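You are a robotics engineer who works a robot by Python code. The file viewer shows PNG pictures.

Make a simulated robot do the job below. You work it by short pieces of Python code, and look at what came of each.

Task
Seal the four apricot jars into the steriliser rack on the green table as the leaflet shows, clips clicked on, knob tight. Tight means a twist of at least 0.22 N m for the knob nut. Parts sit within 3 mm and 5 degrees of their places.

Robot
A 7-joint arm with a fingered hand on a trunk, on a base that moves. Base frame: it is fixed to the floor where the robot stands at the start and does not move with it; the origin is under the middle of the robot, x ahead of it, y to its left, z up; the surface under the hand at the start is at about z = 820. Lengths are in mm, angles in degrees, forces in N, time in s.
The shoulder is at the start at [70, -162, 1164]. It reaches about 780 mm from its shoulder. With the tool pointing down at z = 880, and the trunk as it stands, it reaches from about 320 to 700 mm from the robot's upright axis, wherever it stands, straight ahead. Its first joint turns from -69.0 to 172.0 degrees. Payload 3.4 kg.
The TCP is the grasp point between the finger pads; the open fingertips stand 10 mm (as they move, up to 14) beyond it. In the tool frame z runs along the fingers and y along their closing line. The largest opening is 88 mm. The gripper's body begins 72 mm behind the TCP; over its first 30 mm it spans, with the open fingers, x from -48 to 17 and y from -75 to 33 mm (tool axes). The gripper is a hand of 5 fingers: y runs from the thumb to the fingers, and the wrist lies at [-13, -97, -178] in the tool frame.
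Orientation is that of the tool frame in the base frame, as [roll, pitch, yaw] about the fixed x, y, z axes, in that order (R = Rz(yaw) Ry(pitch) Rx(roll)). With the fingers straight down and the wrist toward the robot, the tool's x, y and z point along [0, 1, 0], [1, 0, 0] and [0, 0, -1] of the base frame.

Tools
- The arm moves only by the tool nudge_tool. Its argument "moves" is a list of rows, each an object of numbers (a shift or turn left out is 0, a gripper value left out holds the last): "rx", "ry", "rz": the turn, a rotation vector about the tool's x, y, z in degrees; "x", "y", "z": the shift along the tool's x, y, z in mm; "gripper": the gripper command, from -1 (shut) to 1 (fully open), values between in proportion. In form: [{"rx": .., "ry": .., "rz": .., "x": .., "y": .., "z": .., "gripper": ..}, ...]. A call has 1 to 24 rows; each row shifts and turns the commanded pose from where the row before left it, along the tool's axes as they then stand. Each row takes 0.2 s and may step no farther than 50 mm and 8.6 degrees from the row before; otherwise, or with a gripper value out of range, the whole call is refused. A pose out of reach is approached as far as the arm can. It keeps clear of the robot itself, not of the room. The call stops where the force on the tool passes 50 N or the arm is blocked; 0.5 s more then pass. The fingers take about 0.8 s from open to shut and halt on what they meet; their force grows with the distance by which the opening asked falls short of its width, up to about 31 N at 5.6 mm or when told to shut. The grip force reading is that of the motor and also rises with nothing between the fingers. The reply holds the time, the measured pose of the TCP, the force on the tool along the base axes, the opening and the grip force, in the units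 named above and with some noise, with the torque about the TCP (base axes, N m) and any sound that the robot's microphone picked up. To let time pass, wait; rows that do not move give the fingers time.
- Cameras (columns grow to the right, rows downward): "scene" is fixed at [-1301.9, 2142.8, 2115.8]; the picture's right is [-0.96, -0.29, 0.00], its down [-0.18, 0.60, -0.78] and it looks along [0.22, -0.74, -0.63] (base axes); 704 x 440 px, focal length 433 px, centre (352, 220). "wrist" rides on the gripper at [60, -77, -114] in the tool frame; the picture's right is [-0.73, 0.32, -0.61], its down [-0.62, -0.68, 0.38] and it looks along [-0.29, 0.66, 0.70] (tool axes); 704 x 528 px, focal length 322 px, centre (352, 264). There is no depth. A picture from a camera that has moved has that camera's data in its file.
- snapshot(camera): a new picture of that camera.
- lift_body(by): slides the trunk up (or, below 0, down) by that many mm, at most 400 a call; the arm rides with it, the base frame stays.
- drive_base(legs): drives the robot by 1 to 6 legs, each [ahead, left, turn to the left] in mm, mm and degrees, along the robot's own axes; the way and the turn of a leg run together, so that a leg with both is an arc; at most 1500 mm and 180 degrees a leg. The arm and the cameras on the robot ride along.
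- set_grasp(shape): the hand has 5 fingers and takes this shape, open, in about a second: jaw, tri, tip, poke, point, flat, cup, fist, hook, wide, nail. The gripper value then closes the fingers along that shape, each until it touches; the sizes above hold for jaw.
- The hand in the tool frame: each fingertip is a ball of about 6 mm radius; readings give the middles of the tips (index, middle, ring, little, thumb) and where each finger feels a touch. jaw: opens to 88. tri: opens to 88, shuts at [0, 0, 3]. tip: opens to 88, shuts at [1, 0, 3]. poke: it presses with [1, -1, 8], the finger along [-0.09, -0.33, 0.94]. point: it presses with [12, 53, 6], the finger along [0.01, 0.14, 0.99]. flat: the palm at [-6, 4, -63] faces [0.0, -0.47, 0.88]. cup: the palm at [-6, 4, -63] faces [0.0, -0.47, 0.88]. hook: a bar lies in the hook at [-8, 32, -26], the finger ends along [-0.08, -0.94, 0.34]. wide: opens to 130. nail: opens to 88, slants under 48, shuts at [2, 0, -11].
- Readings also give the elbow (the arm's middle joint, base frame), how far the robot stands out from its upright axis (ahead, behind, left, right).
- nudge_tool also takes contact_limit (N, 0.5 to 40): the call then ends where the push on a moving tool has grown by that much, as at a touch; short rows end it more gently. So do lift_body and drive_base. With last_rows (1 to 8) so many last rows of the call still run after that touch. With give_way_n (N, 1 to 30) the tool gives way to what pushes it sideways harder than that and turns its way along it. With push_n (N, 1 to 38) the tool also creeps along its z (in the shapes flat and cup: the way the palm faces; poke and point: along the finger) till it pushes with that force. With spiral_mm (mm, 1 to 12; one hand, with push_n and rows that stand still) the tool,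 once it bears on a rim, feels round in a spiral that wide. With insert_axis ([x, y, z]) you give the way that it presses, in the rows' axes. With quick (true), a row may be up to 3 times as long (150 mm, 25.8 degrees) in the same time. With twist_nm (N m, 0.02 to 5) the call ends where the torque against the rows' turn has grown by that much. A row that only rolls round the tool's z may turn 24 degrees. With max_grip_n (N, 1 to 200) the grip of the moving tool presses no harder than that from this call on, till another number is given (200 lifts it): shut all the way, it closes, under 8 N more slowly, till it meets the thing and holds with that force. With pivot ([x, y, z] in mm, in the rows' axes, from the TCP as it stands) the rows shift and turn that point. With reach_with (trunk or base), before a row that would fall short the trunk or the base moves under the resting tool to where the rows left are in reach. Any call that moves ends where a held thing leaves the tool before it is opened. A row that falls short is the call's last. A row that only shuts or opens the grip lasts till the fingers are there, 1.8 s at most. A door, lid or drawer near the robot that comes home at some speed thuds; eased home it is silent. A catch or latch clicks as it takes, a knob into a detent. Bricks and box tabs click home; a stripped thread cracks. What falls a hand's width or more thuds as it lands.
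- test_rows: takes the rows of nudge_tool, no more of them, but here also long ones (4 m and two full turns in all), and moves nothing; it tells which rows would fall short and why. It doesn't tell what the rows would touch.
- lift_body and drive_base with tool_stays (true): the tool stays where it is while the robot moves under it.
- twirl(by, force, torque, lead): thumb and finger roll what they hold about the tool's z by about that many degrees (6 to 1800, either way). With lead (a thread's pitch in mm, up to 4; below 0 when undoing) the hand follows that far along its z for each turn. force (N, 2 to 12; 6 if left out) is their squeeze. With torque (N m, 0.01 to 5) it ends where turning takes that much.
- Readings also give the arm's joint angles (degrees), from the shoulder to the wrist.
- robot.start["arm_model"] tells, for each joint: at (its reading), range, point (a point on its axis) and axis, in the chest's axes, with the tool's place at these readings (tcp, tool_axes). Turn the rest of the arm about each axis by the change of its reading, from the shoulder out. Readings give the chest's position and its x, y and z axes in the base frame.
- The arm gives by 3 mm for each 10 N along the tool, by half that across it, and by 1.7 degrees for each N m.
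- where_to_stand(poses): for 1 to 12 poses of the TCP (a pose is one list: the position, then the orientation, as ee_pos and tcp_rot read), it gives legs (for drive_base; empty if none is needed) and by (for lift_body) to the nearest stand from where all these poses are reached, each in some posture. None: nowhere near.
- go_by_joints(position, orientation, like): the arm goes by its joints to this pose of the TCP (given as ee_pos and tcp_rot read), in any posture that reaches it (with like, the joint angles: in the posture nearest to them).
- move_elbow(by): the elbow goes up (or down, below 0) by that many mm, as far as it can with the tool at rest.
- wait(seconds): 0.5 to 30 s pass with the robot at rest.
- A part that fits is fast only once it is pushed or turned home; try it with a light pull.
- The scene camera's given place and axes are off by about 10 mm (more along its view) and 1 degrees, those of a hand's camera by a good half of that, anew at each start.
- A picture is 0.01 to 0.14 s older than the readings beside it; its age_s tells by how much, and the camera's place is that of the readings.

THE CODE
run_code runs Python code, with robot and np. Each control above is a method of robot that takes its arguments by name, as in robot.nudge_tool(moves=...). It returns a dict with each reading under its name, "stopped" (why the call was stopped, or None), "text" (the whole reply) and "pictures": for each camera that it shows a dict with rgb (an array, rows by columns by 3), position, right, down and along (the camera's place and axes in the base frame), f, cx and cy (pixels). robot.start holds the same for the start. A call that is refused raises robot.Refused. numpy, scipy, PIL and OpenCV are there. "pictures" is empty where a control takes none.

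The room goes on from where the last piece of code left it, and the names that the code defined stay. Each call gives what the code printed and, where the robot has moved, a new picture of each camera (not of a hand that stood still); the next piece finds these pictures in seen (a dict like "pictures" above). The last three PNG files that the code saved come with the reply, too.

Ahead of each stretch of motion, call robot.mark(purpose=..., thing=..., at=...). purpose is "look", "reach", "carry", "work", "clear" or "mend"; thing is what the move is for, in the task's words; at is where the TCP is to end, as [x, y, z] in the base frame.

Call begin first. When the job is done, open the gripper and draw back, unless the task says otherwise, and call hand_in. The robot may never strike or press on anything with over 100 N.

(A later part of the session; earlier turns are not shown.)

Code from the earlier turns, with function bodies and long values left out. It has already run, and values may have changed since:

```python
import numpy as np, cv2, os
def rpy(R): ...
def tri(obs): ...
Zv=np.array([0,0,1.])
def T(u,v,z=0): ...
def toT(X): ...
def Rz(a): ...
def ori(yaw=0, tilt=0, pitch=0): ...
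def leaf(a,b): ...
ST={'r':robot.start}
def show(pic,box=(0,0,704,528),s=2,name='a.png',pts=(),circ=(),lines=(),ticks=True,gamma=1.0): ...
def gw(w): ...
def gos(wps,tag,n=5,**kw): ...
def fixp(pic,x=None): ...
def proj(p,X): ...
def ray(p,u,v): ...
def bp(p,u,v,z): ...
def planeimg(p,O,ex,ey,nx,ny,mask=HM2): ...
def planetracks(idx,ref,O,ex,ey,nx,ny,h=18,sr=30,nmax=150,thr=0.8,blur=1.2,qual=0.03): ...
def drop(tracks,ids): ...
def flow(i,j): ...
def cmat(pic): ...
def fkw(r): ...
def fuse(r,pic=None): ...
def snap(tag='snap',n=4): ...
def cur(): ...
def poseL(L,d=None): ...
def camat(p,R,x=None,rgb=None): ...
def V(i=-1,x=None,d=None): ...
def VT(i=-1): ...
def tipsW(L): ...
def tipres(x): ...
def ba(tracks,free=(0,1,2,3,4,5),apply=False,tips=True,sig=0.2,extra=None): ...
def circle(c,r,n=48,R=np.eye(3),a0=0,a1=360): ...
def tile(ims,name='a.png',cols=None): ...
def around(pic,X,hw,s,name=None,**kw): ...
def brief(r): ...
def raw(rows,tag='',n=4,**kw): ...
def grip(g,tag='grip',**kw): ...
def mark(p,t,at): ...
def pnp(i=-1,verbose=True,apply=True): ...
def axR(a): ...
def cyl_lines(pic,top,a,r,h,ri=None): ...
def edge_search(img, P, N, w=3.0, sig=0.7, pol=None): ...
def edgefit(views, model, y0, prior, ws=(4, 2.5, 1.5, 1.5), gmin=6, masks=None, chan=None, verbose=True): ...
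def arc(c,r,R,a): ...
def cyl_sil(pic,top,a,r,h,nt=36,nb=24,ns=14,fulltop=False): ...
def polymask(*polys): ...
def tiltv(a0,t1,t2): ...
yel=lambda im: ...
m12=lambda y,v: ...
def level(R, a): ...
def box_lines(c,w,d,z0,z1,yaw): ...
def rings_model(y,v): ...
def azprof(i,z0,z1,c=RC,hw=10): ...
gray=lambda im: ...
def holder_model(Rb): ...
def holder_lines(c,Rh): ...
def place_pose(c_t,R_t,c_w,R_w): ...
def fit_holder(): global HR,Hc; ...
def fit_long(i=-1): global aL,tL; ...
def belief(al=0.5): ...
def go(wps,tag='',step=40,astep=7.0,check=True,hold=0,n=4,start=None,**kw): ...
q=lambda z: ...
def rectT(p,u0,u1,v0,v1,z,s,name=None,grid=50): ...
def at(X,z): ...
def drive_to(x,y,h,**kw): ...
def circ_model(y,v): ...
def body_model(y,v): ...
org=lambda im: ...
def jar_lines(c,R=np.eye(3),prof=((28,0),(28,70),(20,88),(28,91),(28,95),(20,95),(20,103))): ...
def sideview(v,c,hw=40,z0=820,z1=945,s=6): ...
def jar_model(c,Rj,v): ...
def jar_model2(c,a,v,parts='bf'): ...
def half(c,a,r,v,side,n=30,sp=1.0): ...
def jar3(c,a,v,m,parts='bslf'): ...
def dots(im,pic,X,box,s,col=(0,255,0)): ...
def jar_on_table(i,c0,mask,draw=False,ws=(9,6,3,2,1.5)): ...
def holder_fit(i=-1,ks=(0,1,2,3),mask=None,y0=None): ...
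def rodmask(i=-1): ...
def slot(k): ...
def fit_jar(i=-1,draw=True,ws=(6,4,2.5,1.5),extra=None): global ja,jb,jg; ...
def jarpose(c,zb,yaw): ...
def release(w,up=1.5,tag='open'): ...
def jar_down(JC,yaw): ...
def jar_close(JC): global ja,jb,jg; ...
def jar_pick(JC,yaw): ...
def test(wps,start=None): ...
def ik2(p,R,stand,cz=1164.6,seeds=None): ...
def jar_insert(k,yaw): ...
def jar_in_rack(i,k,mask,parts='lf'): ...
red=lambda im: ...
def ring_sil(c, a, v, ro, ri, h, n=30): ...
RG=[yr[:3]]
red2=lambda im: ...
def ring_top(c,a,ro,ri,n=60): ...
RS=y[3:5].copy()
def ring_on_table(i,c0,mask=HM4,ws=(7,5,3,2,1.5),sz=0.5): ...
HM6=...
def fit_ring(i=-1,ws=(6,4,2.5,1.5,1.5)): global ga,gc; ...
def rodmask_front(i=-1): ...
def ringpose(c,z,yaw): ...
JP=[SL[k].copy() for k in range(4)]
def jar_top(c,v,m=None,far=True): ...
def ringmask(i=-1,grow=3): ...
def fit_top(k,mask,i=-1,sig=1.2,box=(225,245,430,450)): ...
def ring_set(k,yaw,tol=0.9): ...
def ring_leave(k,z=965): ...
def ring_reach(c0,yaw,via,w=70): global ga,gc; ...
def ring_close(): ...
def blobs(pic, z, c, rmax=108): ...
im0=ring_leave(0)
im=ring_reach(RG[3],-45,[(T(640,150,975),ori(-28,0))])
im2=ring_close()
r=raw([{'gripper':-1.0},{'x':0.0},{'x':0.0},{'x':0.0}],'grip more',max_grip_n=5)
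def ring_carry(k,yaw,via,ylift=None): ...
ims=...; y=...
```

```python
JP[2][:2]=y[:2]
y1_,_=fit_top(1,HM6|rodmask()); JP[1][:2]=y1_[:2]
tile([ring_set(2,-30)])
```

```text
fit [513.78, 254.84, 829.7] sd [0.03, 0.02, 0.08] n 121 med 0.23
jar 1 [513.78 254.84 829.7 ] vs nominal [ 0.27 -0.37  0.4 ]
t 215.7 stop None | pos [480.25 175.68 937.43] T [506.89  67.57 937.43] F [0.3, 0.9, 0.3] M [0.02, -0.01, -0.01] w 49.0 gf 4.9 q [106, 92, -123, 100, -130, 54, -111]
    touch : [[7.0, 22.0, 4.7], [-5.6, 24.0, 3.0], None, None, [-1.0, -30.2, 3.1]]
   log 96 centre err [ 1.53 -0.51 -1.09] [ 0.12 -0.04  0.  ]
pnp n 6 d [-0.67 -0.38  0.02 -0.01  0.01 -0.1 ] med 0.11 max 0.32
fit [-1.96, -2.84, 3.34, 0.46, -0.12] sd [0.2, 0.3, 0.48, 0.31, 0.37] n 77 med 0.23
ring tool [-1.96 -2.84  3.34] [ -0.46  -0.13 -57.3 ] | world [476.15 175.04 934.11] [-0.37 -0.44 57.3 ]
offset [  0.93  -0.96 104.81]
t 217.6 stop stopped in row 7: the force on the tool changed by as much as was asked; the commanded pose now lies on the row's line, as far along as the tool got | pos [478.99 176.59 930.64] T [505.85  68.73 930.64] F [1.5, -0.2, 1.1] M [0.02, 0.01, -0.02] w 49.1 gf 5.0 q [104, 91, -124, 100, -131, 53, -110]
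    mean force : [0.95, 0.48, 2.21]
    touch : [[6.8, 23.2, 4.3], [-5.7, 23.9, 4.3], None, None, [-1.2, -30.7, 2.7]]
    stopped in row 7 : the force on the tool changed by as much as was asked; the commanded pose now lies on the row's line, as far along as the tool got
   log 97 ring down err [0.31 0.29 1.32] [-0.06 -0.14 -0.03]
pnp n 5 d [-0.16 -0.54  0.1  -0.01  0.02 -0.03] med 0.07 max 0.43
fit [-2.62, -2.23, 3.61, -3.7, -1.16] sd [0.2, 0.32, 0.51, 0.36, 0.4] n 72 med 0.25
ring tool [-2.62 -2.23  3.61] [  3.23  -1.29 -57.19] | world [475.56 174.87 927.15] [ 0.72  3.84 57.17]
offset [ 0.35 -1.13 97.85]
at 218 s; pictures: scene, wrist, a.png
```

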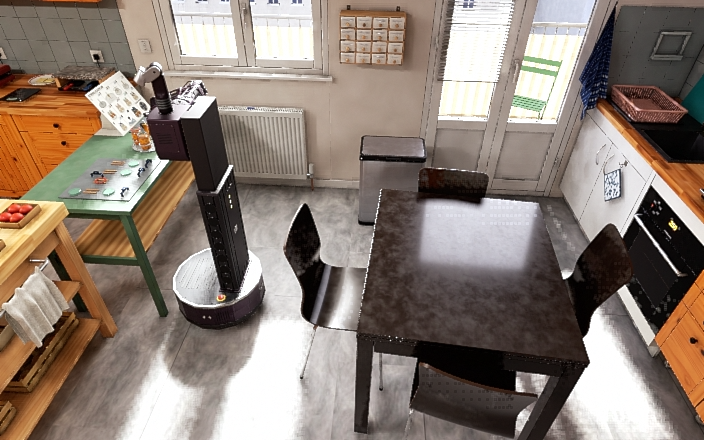

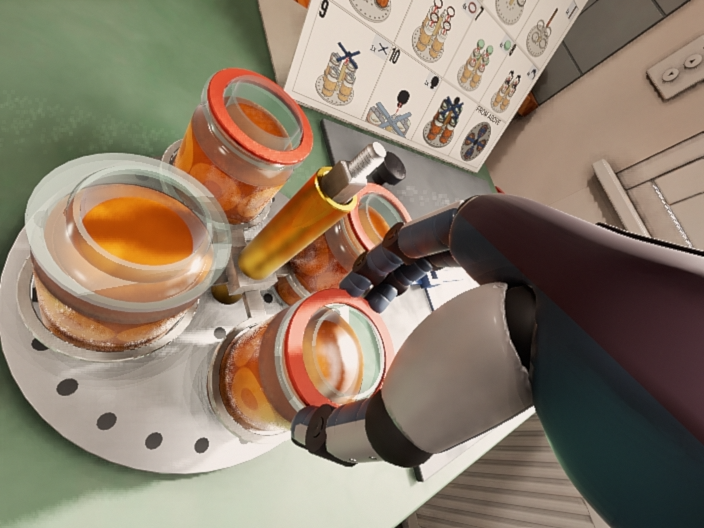

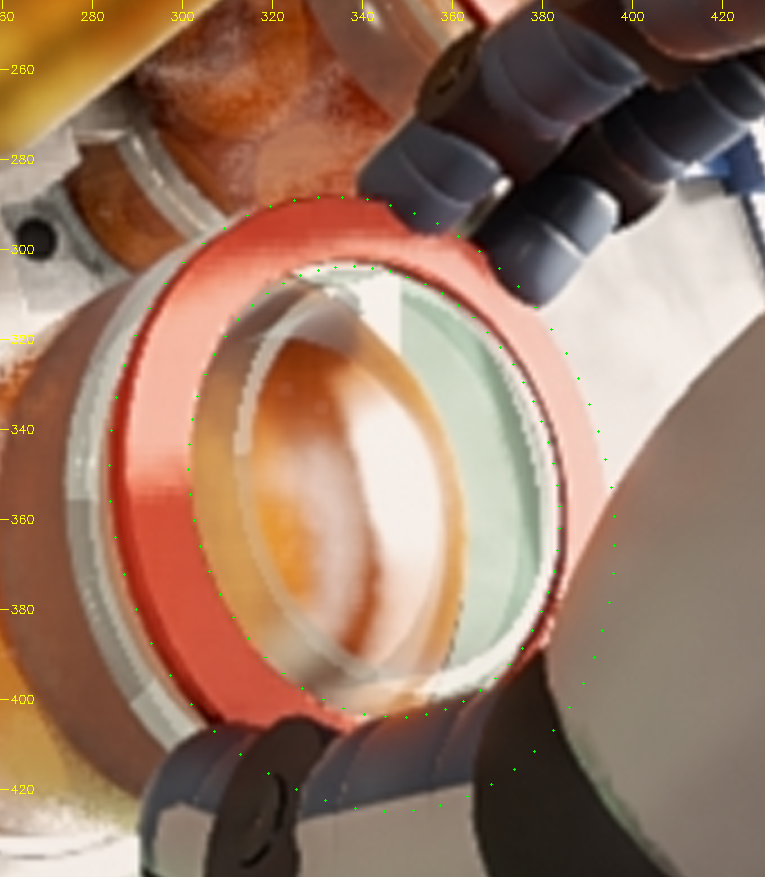

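```python
im0=ring_leave(2)
p,R=cur(); c0=RG[2]; Rg=ori(-37.5,0)
mark('reach','rubber ring',at(c0,840))
go([(T(492,120,985),ori(-28,0)),(T(540,300,975),ori(-25,0)),(at(c0,915)+T(-10,-14),Rg),(at(c0,895),Rg)],'over ring',step=44)
r=robot.set_grasp(shape='tip'); ST['r']=r; snap('tip'); ST['tgt']=None
c=ring_on_table(-1,c0); print(toT(c))
tile([im0,rectT(V(),590,730,440,570,836,5,None,10),rectT(V(85),590,730,440,570,848,5,None,10)])
```

```text
t 218.9 stop None | pos [478.87 176.54 930.16] T [505.72  68.71 930.16] F [-0.4, 0.3, -0.4] M [0.01, 0.0, 0.02] w 68.6 gf 0.1 q [104, 91, -124, 100, -131, 53, -110]
    mean force : [0.23, -0.08, 0.21]
   log 98 open
t 220.1 stop None | pos [478.71 175.92 965.94] T [505.44  68.13 965.94] F [-0.2, -0.8, 0.1] M [-0.02, 0.0, 0.03] w 69.2 gf 0.0 q [107, 93, -118, 102, -127, 60, -116]
   log 99 up err [-0.15 -0.62  0.94] [-0.05  0.03  0.03]
pnp n 5 d [-0.53 -0.48 -0.18 -0.01  0.02 -0.05] med 0.07 max 0.2
fit [475.04, 175.96, 925.42, 0.36, -0.29] sd [0.06, 0.17, 0.32, 0.32, 0.3] n 104 med 0.37
ring on jar [-0.18 -0.05 96.12] [ 0.36 -0.29]
t 224.2 stop None | pos [511.41 642.79 893.66] T [638.41 516.86 893.66] F [0.6, 0.1, -0.2] M [-0.05, 0.01, 0.01] w 69.2 gf 0.0 q [98, 8, -132, 86, -110, 74, -44]
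   log 100 over ring err [ 0.99 -0.57 -1.34] [-0.23 -0.31  0.11]
fit [511.07, 643.96, 837.81] sd [0.05, 0.09, 0.17] n 116 med 0.25
[638.34 518.08 837.81]
at 225 s; pictures: scene, wrist
```

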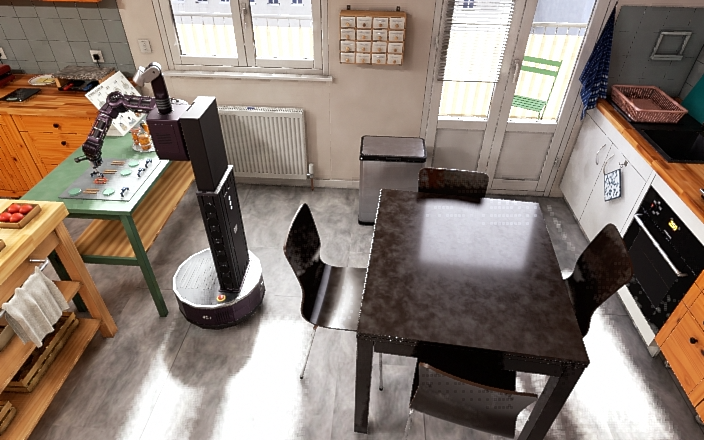

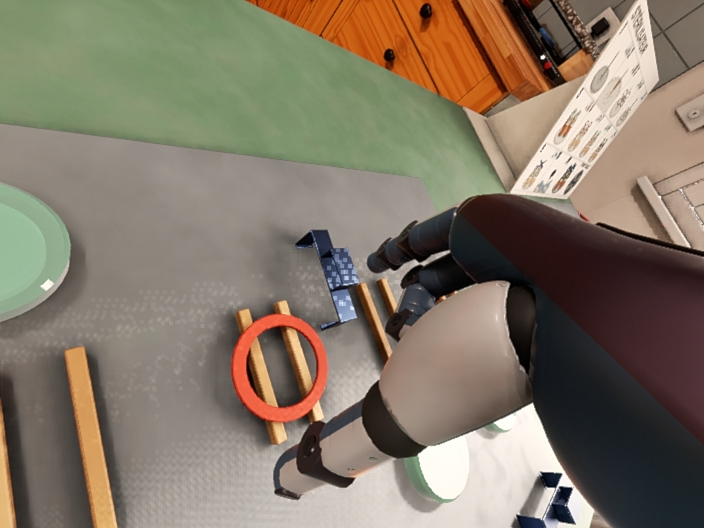

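```python
tile([show(V(85),(110,165,270,395),4,None,gamma=0.55),show(V(100),(280,215,380,345),7,None,gamma=0.55)],'a.png')
tile([show(V(59),(0,310,210,515),4,None,gamma=0.55),show(V(15),(75,5,175,70),9,None,gamma=0.55)],'b.png')
```

```text
at 225 s; pictures: a.png, b.png
```

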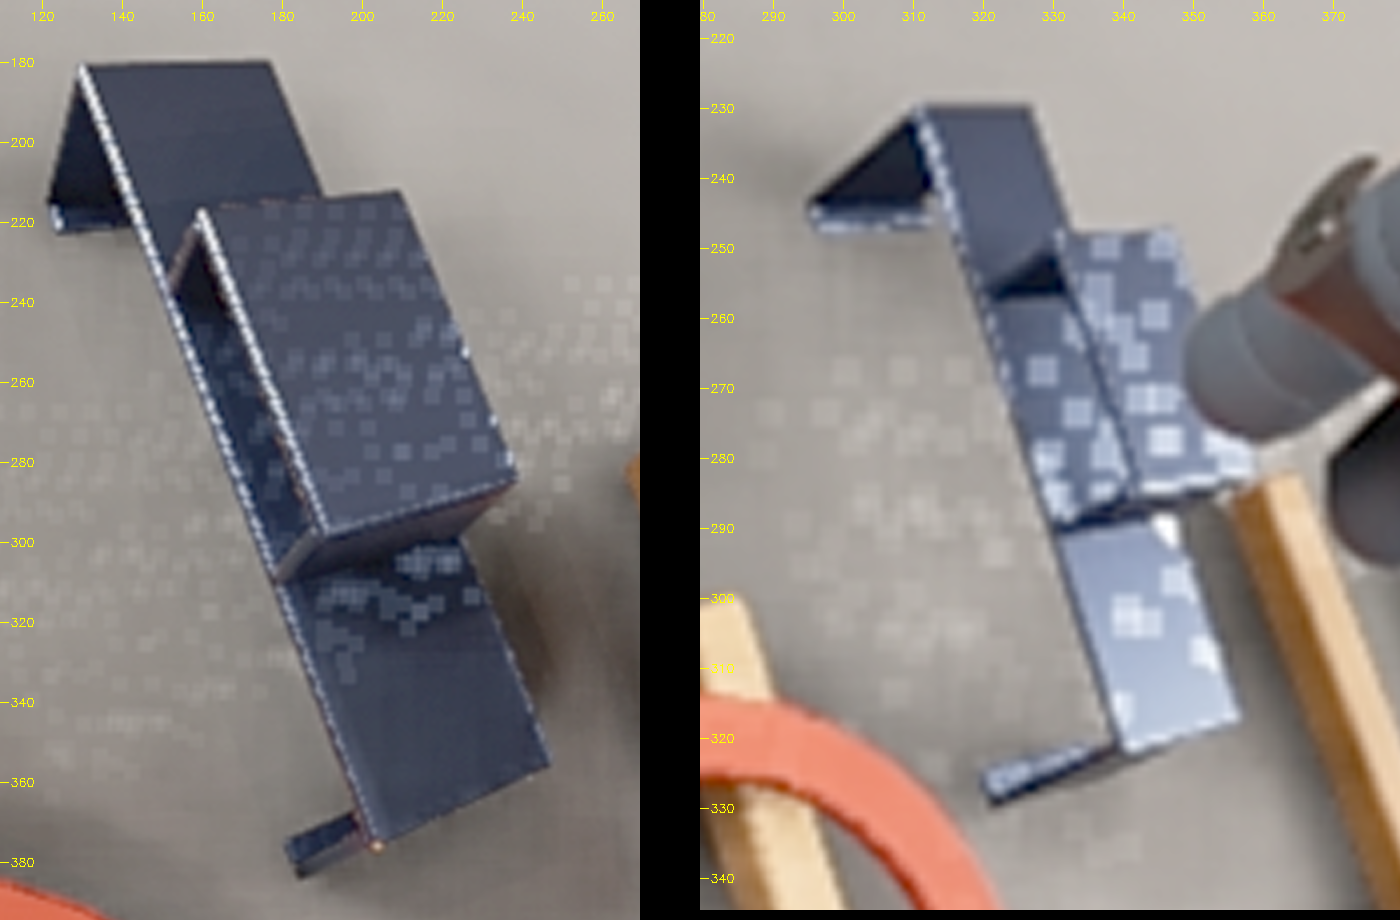

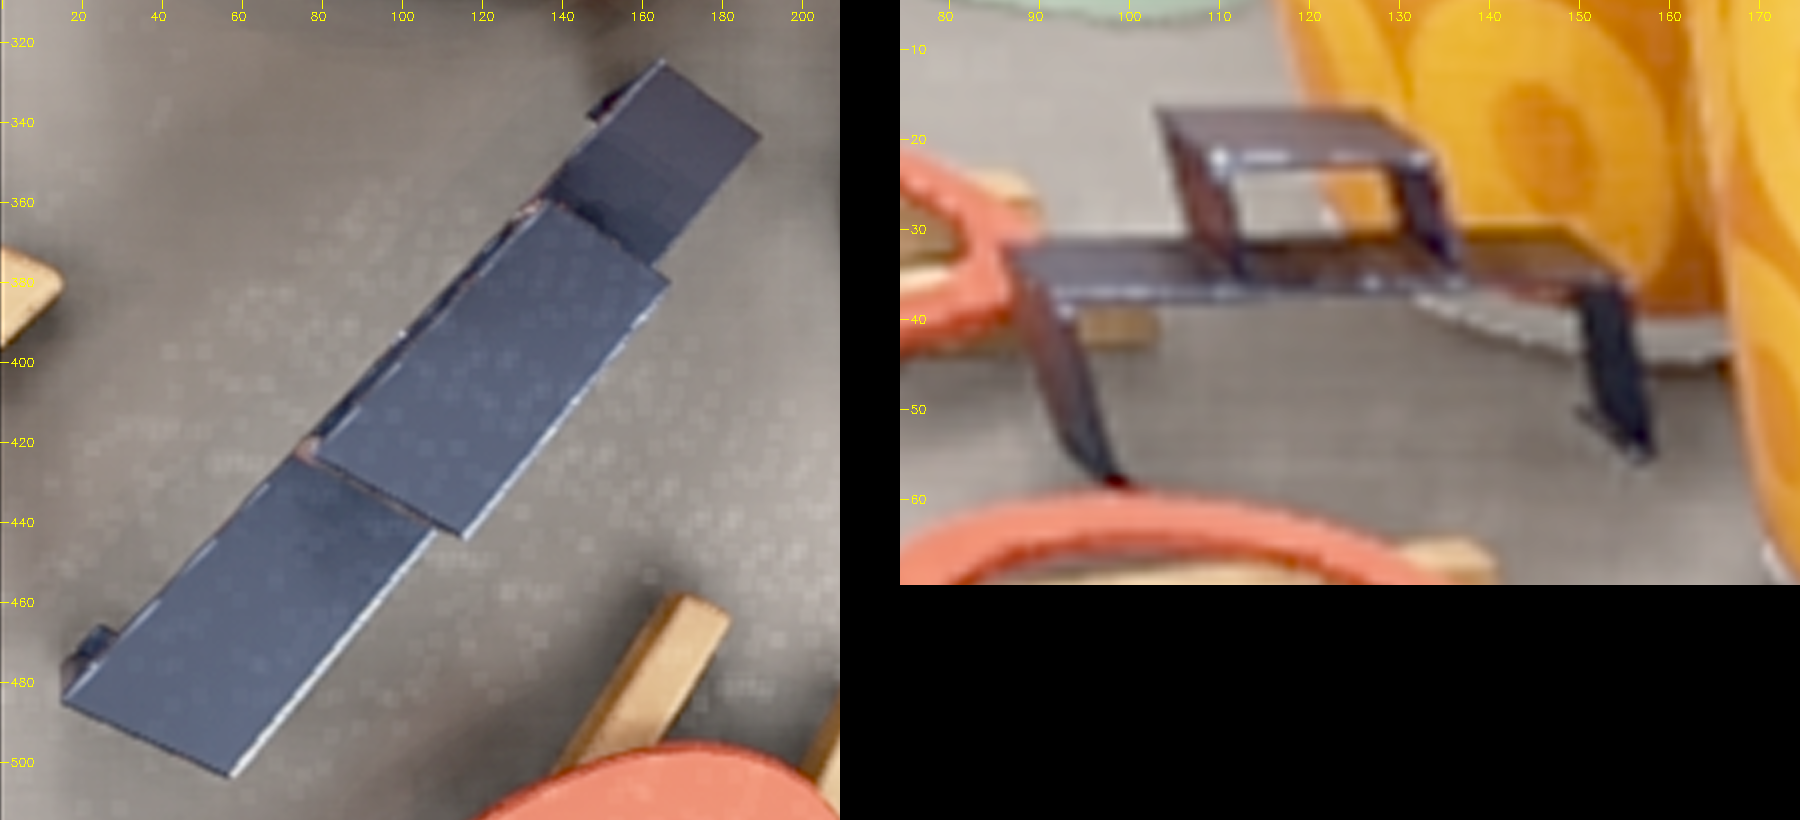

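```python
obs={'barFL':[(85,129.5,180.5),(100,310.5,229.3),(59,165,324)],'barFR':[(85,177,179.5),(100,327,229.3),(59,190,343.5),(15,155.5,35.5)],
'barNL':[(85,203.5,377),(100,340,322.5),(59,14.5,485)],'barNR':[(85,247.3,355.5),(100,357,317),(59,57.5,504)],
'hFL':[(85,159.5,216),(100,330.5,247.5),(59,137,359)],'hFR':[(85,209.5,212),(100,347.3,247.2),(59,167,380)],
'hNL':[(85,191.5,299),(100,342.3,285.5),(59,77,423.5)],'hNR':[(85,238.7,284.5),(100,359.5,283),(59,115,444.5)],
'footFL':[(85,121.5,218),(100,294.7,244.5)],'footNL':[(85,184.5,384),(100,321.3,329.8)],'toeNL':[(85,180.5,375),(100,319.3,324.7)]}
CP={}
for k,o in obs.items():
    X,e=tri([(V(i),u,v) for i,u,v in o]); CP[k]=toT(X); print(k,toT(X),np.abs(np.array(e)).max().round(1))
```

```text
barFL [711.87 478.28 849.3 ] 1.8
barFR [711.02 464.8  849.42] 1.2
barNL [649.4  480.85 849.43] 1.3
barNR [649.2  467.68 850.91] 1.6
hFL [692.69 479.12 862.27] 1.7
hFR [691.73 465.89 862.67] 1.7
hNL [668.62 480.05 861.83] 0.8
hNR [667.99 466.88 862.73] 1.1
footFL [710.71 478.53 828.26] 2.0
footNL [649.87 481.13 829.78] 0.8
toeNL [653.18 481.14 829.54] 1.3
at 225 s; pictures: none, as the robot has not moved
```

```python
tile([rectT(V(),590,690,475,560,836,8,None,10),rectT(V(41),590,690,475,560,836,8,None,10)])
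```

```text
at 225 s; pictures: a.png
```

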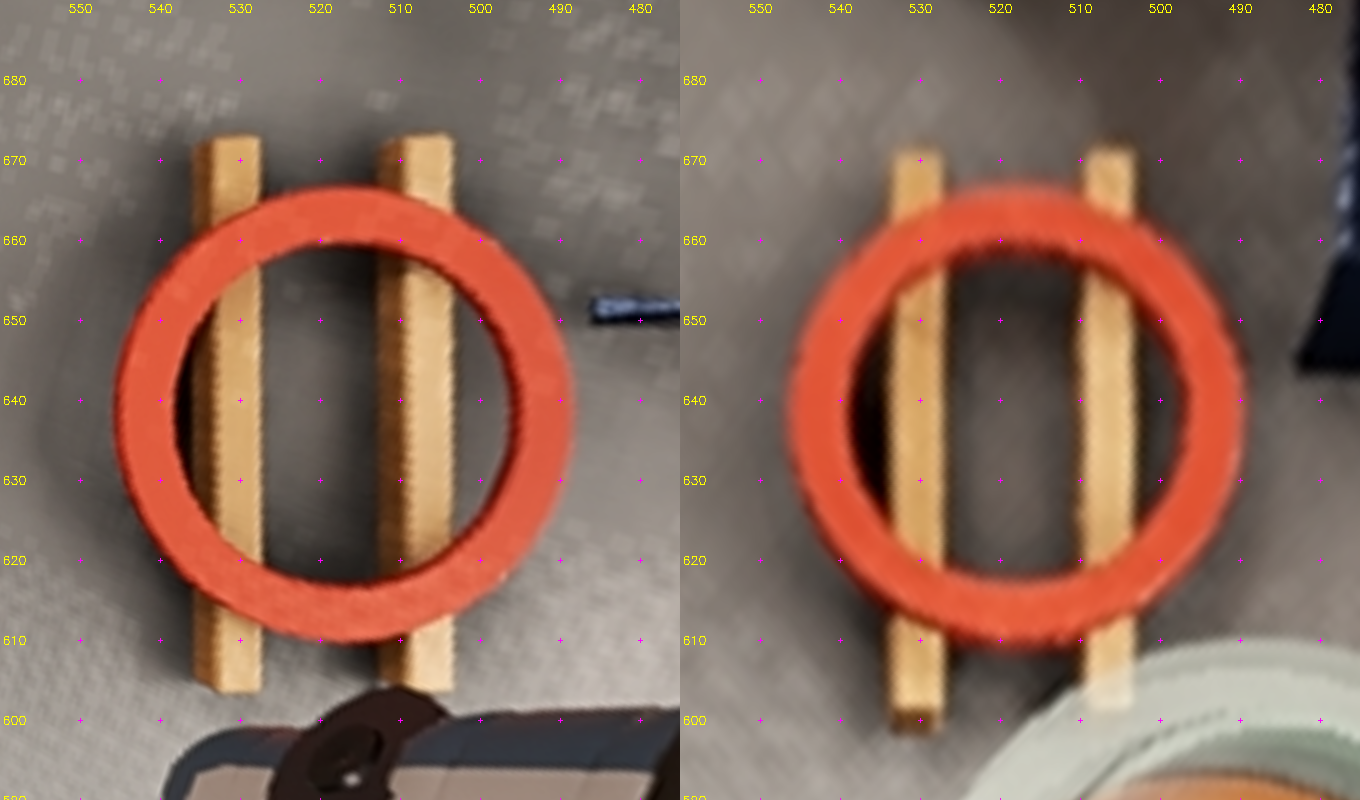

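```python
Rg=ori(12.5,0); pg=at(c,c[2]+3.2)-0.5*Rg[:,1]
go([(pg+[0,0,25],Rg,gw(70))],'over ring',step=12)
c=ring_on_table(-1,c); pg=at(c,c[2]+3.2)-0.5*Rg[:,1]
go([(pg+[0,0,12],Rg),(pg,Rg,None,4)],'at ring',step=12,contact_limit=4)
c=ring_on_table(-1,c,sz=3); p,R=cur(); gc=R.T@(c-p); ga=R.T@Zv; print('ring in tool',gc,ST['r']['fingertips'])
box=(240,230,430,450); tile([dots(show(V(),box,4,None),V(),ring_top(c,Zv,*RS)[0],box,4)])
```

```text
t 229.2 stop None | pos [509.35 644.49 866.31] T [636.77 518.97 866.31] F [0.7, -0.2, -1.1] M [0.01, -0.02, -0.03] w 69.9 gf 0.1 q [94, 24, -128, 97, -139, 51, -78]
   log 102 over ring err [-1.23  0.63  0.3 ] [0.02 0.   0.18]
fit [510.2, 643.42, 837.23] sd [0.09, 0.05, 0.15] n 108 med 0.26
t 230.7 stop None | pos [510.22 642.95 841.5 ] T [637.28 517.28 841.5 ] F [-0.1, 0.1, 0.0] M [0.02, -0.02, 0.0] w 69.9 gf 0.1 q [89, 24, -127, 94, -142, 51, -78]
   log 103 at ring err [ 0.5  -0.36  1.06] [0.06 0.1  0.19]
fit [510.92, 643.33, 838.11] sd [0.12, 0.05, 0.17] n 92 med 0.41
ring in tool [0.21 0.77 3.39] [[-0.6, 41.7, 3.4], [-8.6, -3.1, -39.5], [-20.7, -6.1, -46.8], [-31.1, -7.0, -52.3], [0.4, -41.9, 1.7]]
at 231 s; pictures: scene, wrist, a.png
```

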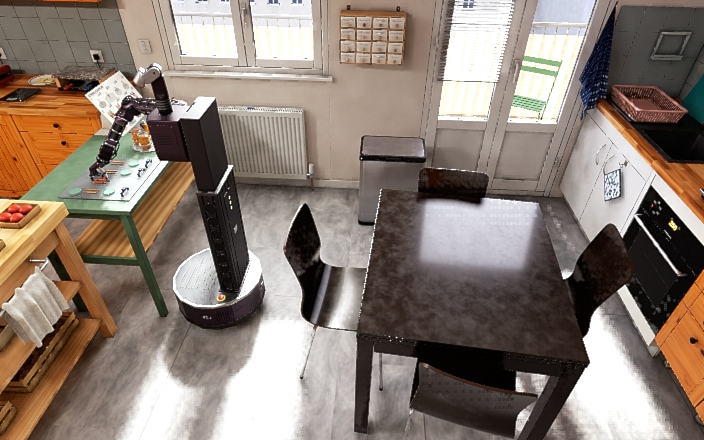

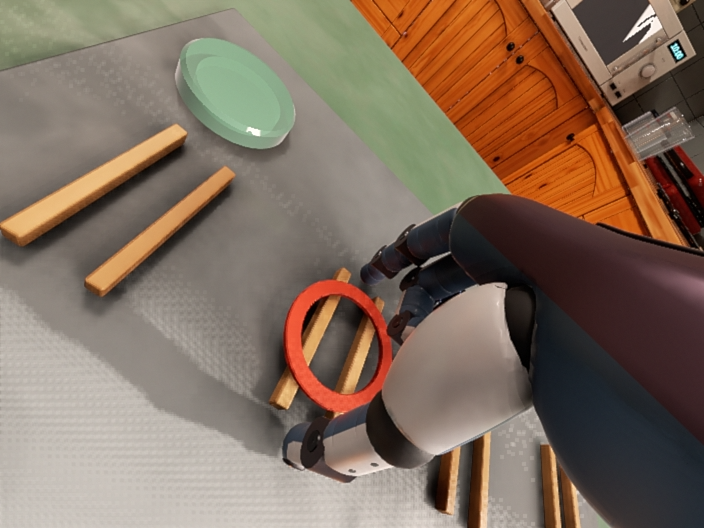

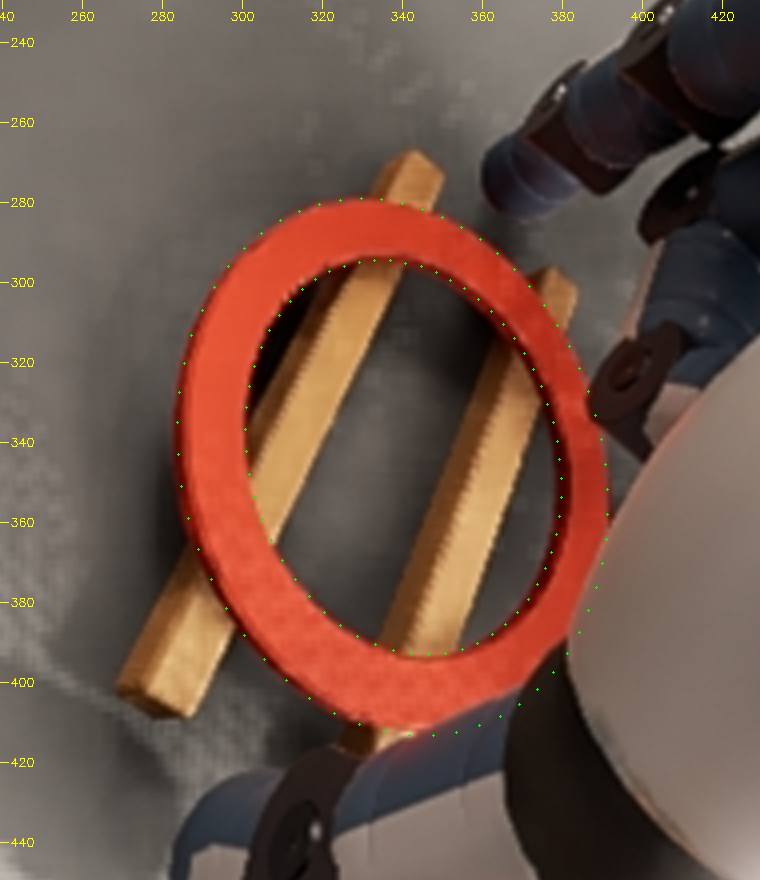

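```python
def close(n,tag='grip'):
    r=grip(-1,tag,max_grip_n=n); ST['tgt']=None
    if r['grasp_force']<0.7*n:
        r=raw([{'gripper':-1.0},{'x':0.0},{'x':0.0},{'x':0.0}],tag+' more',max_grip_n=n); print('   tips',r['fingertips'])
    return r
close(5,'grip ring')
HM6=HM6|cv2.dilate(polymask([(385,335),(398,308),(420,300),(410,345)]),np.ones((3,3),np.uint8))
tile([fit_ring()])
```

```text
t 232.3 stop None | pos [510.03 642.73 841.69] T [637.06 517.1  841.69] F [-0.3, 0.3, 0.6] M [-0.01, -0.01, 0.02] w 52.5 gf 5.5 q [89, 24, -127, 94, -142, 51, -78]
    mean force : [-0.04, -0.01, 0.05]
    touch : [[-1.1, 28.3, 3.9], None, None, None, [-0.3, -27.8, 3.6]]
   log 104 grip ring
   tips [[-0.2, 31.8, 4.8], [-8.0, -2.9, -45.3], [-20.6, -6.5, -50.0], [-30.5, -5.9, -55.4], [-0.2, -32.3, 2.9]]
fit [-0.3, 0.59, 3.0, -1.52, -0.15] sd [0.12, 0.16, 0.26, 0.25, 0.28] n 88 med 0.3
ring tool [-0.3   0.59  3.  ] [  1.6   -0.24 -57.28] | world [510.67 642.57 838.69] [-0.45  1.45 57.28]
at 232 s; pictures: scene, wrist, a.png
```

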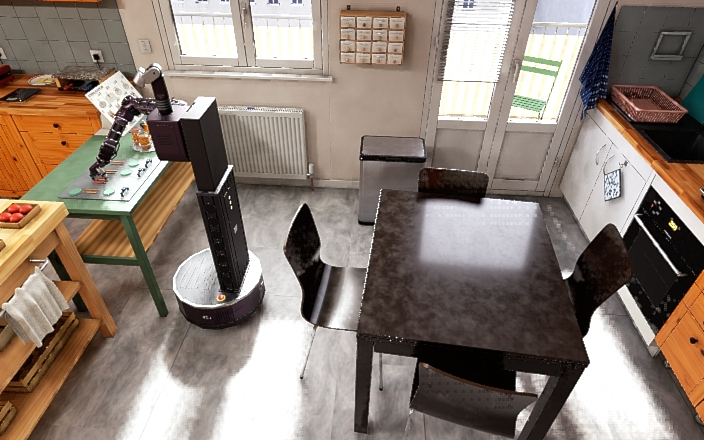

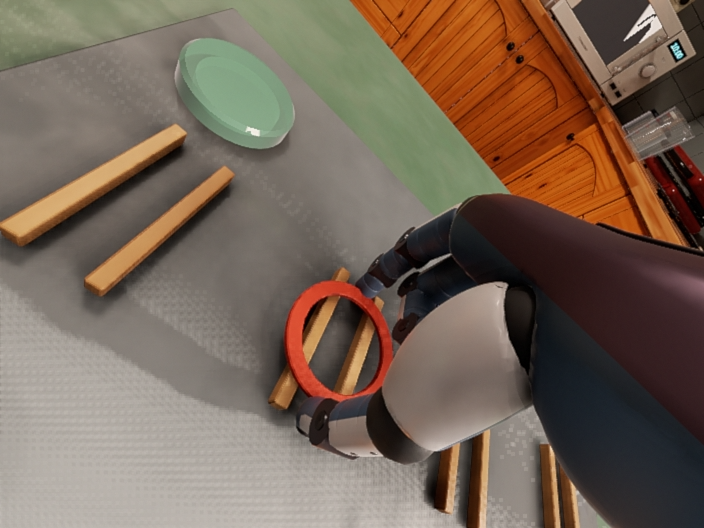

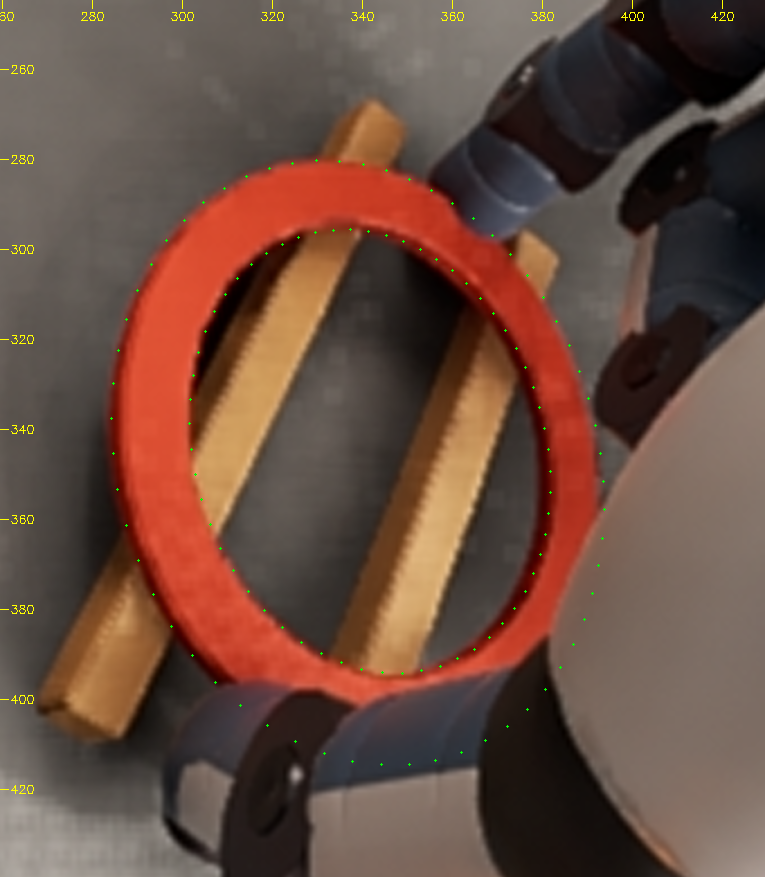

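```python
yf=2
print(test([ringpose(JP[1]+T(6,60),965,yf),ringpose(JP[1],926,yf)]))
y,ims=ring_carry(1,yf,[ringpose(T(590,300),955,5),ringpose(JP[1]+T(2,16),963,yf)]); tile(ims)
```

```text
every row is in reach
t 236.8 stop None | pos [511.66 255.4  943.07] T [554.81 138.6  943.07] F [-0.1, 0.3, -0.9] M [-0.03, -0.03, 0.02] w 43.2 gf 4.9 q [103, 86, -121, 98, -112, 38, -144]
    touch : [[1.0, 24.8, 5.0], None, None, None, [0.3, -30.7, 9.5]]
   log 105 ring over jar err [-1.54  0.36 -1.94] [ 0.07 -0.09 -0.32]
pnp n 8 d [-0.17  0.14 -0.32 -0.01 -0.01 -0.06] med 0.05 max 0.3
fit [-0.67, 0.6, 4.99, 2.62, 6.95] sd [0.21, 0.22, 0.38, 0.31, 0.3] n 69 med 0.55
ring tool [-0.67  0.6   4.99] [ -1.     6.66 -56.9 ] | world [512.09 255.03 937.73] [ 6.87 -2.46 56.83]
fit [513.88, 255.22, 829.22] sd [0.1, 0.07, 0.23] n 53 med 0.22
jar 1 [513.88 255.22 829.22] vs nominal [ 0.36  0.02 -0.08]
at 237 s; pictures: scene, wrist, a.png
```

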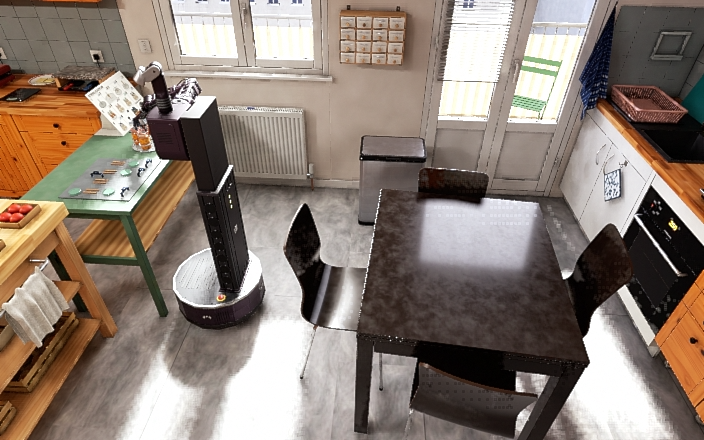

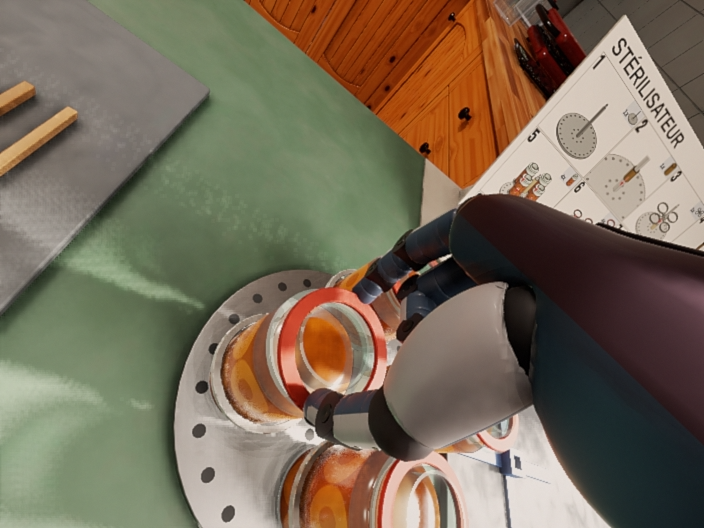

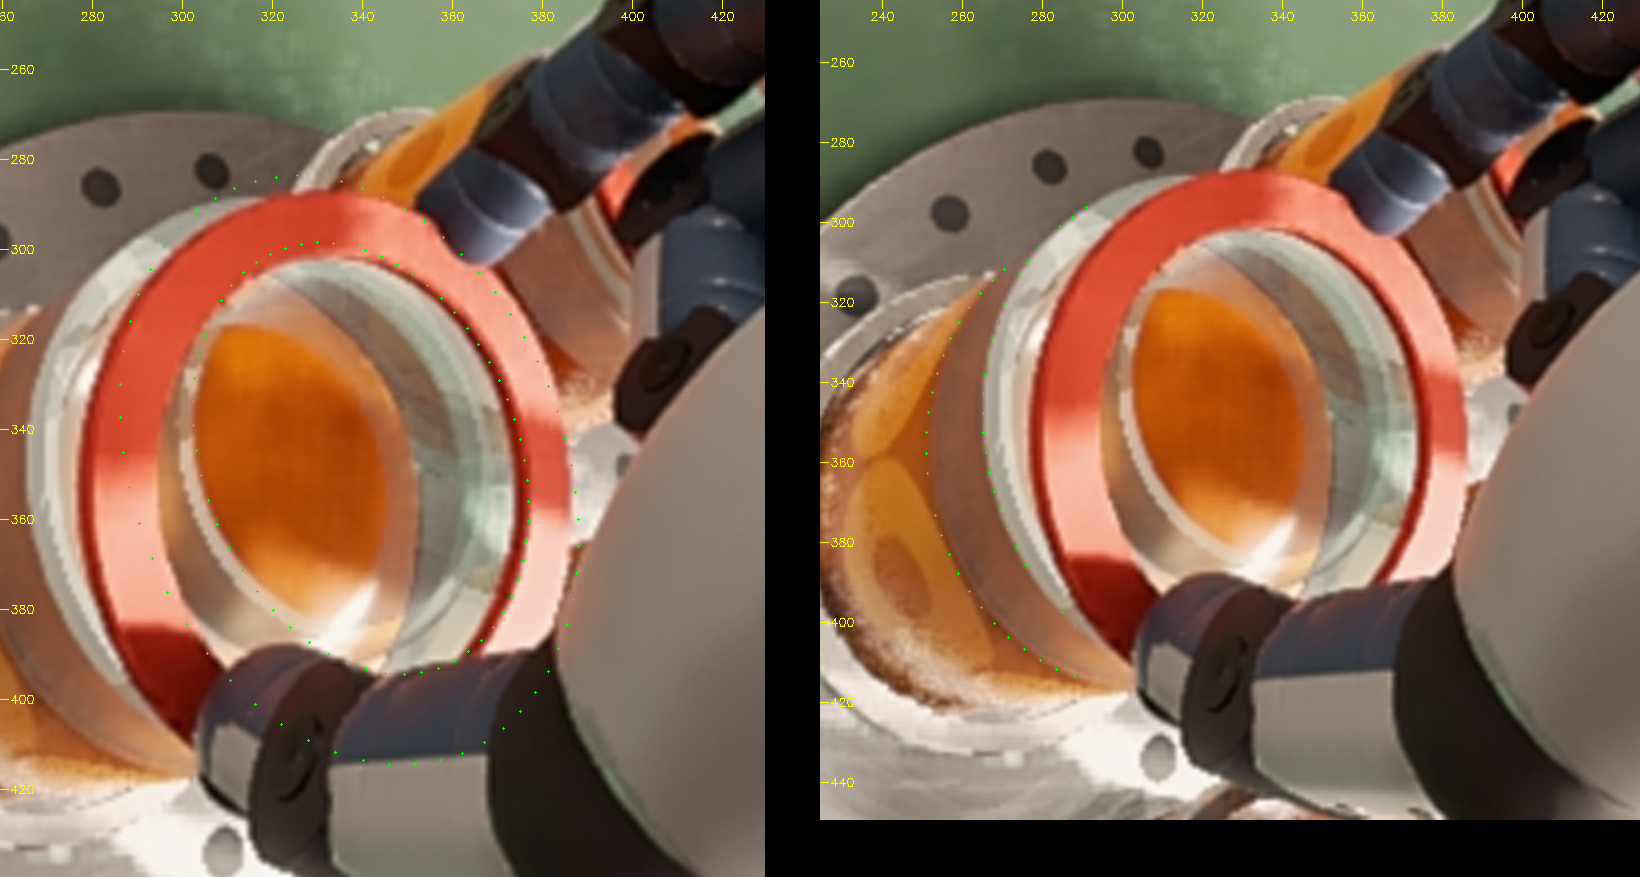

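```python
import inspect
print(RS)
ims=[]
for g0,a0 in [([0.5,-2.5,7],[0,0.08,-1]),([0.5,-3,7],[0.05,0.06,-1])]:
    gc=np.array(g0,float); ga=np.array(a0,float); ga/=np.linalg.norm(ga)
    ims.append(fit_ring())
tile(ims,'a.png')
show(V(),(230,230,470,460),5,'b.png')
```

```text
[28.4  20.97]
fit [-1.19, -1.99, 7.88, 2.77, -11.93] sd [0.13, 0.19, 0.3, 0.3, 0.32] n 88 med 0.26
ring tool [-1.19 -1.99  7.88] [ -2.71  -7.16 -56.79] | world [509.51 254.53 934.84] [-6.9  -4.55 56.7 ]
fit [-1.2, -1.97, 7.91, 5.63, -10.79] sd [0.13, 0.19, 0.3, 0.31, 0.32] n 88 med 0.26
ring tool [-1.2  -1.97  7.91] [ -2.67  -7.19 -56.78] | world [509.53 254.52 934.81] [-6.92 -4.52 56.7 ]
at 237 s; pictures: a.png, b.png
```

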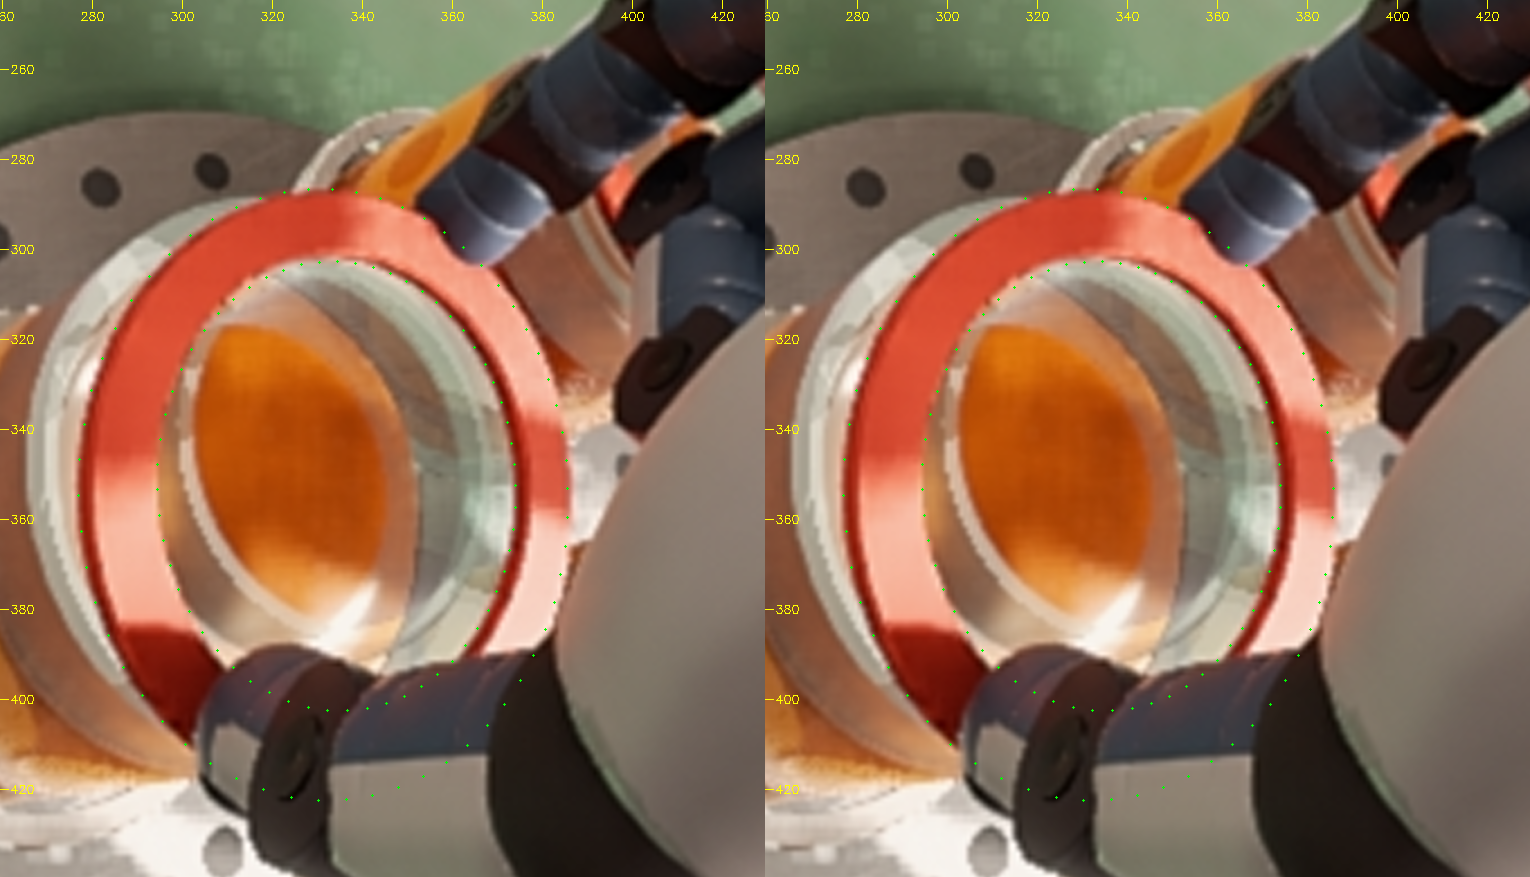

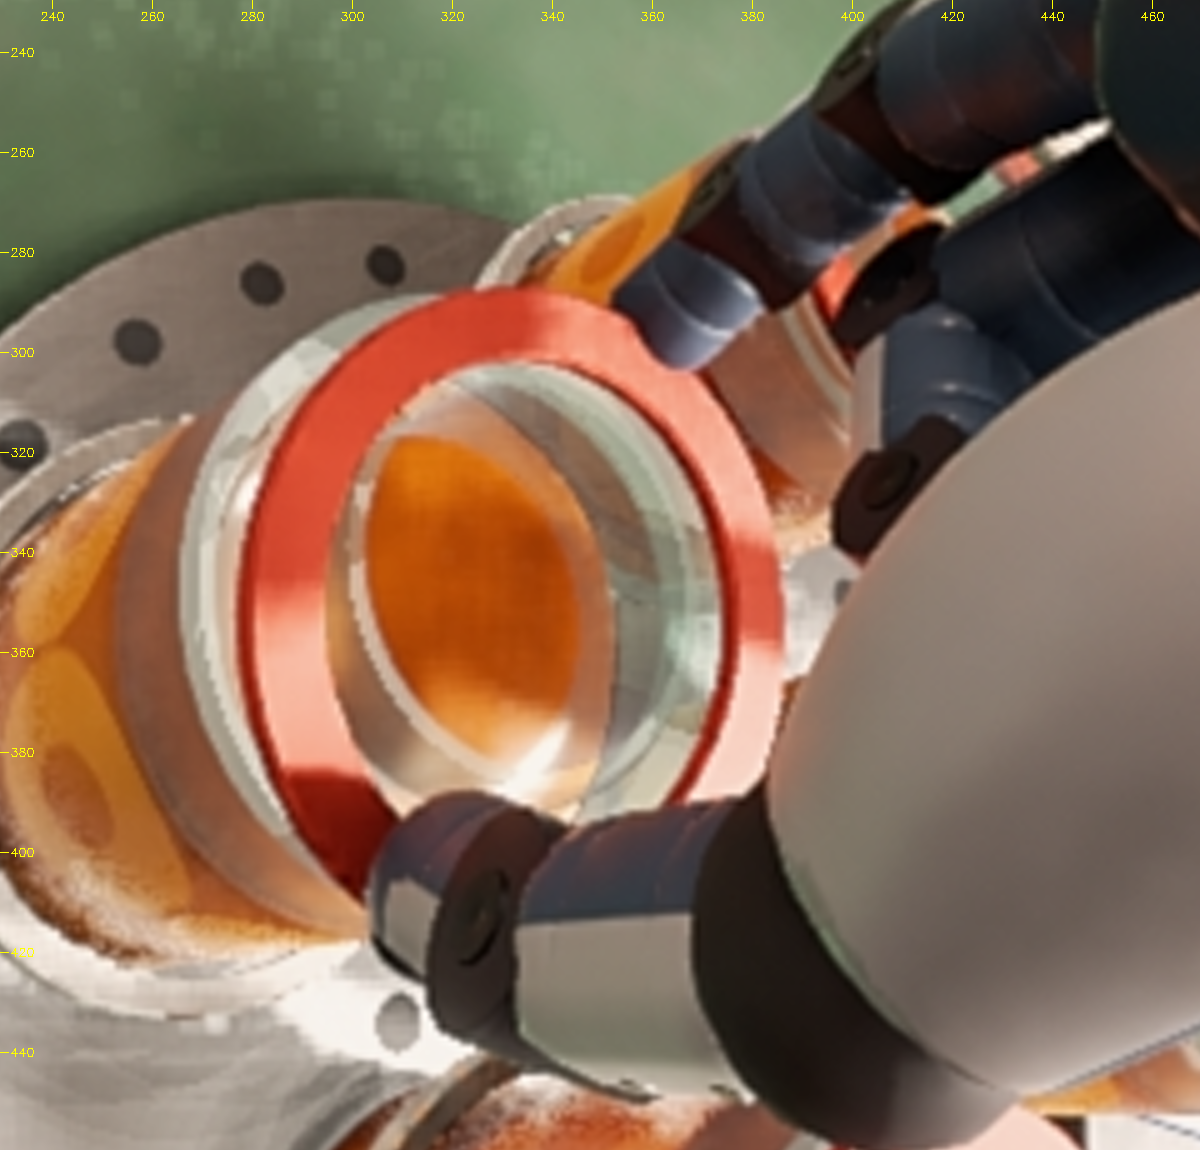

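```python
mark('carry','rubber ring',ringpose(JP[1],926,2)[0])
print(ringpose(JP[1],935.5,2)[0], rpy(ringpose(JP[1],935.5,2)[1]))
go([ringpose(JP[1],935.5,2)],'centre',step=4,start=belief(0.3),hold=1)
pnp(); im=fit_ring(); p,R=cur(); print('offset',(p+R@gc-JP[1])); tile([im],'a.png')
```

```text
[516.67 256.5  943.03] [-172.79    2.67   92.17]
t 237.6 stop None | pos [515.81 257.22 943.38] T [559.25 139.48 943.38] F [1.1, -0.5, 0.0] M [0.0, 0.0, -0.03] w 43.1 gf 5.2 q [103, 80, -120, 94, -107, 47, -148]
    touch : [[0.3, 24.7, 4.1], None, None, None, [1.6, -30.6, 8.6]]
   log 106 centre err [-0.86  0.72  0.35] [ 0.1   0.34 -0.04]
pnp n 8 d [-0.47  0.43 -0.27  0.02 -0.02 -0.02] med 0.04 max 0.08
fit [-1.31, -1.69, 8.33, 0.84, -0.42] sd [0.14, 0.19, 0.31, 0.3, 0.32] n 89 med 0.31
ring tool [-1.31 -1.69  8.33] [ -3.5   -7.6  -56.69] | world [512.63 255.89 935.14] [-0.07 -0.97 57.29]
offset [ -1.15   1.05 105.84]
at 238 s; pictures: scene, wrist, a.png
```

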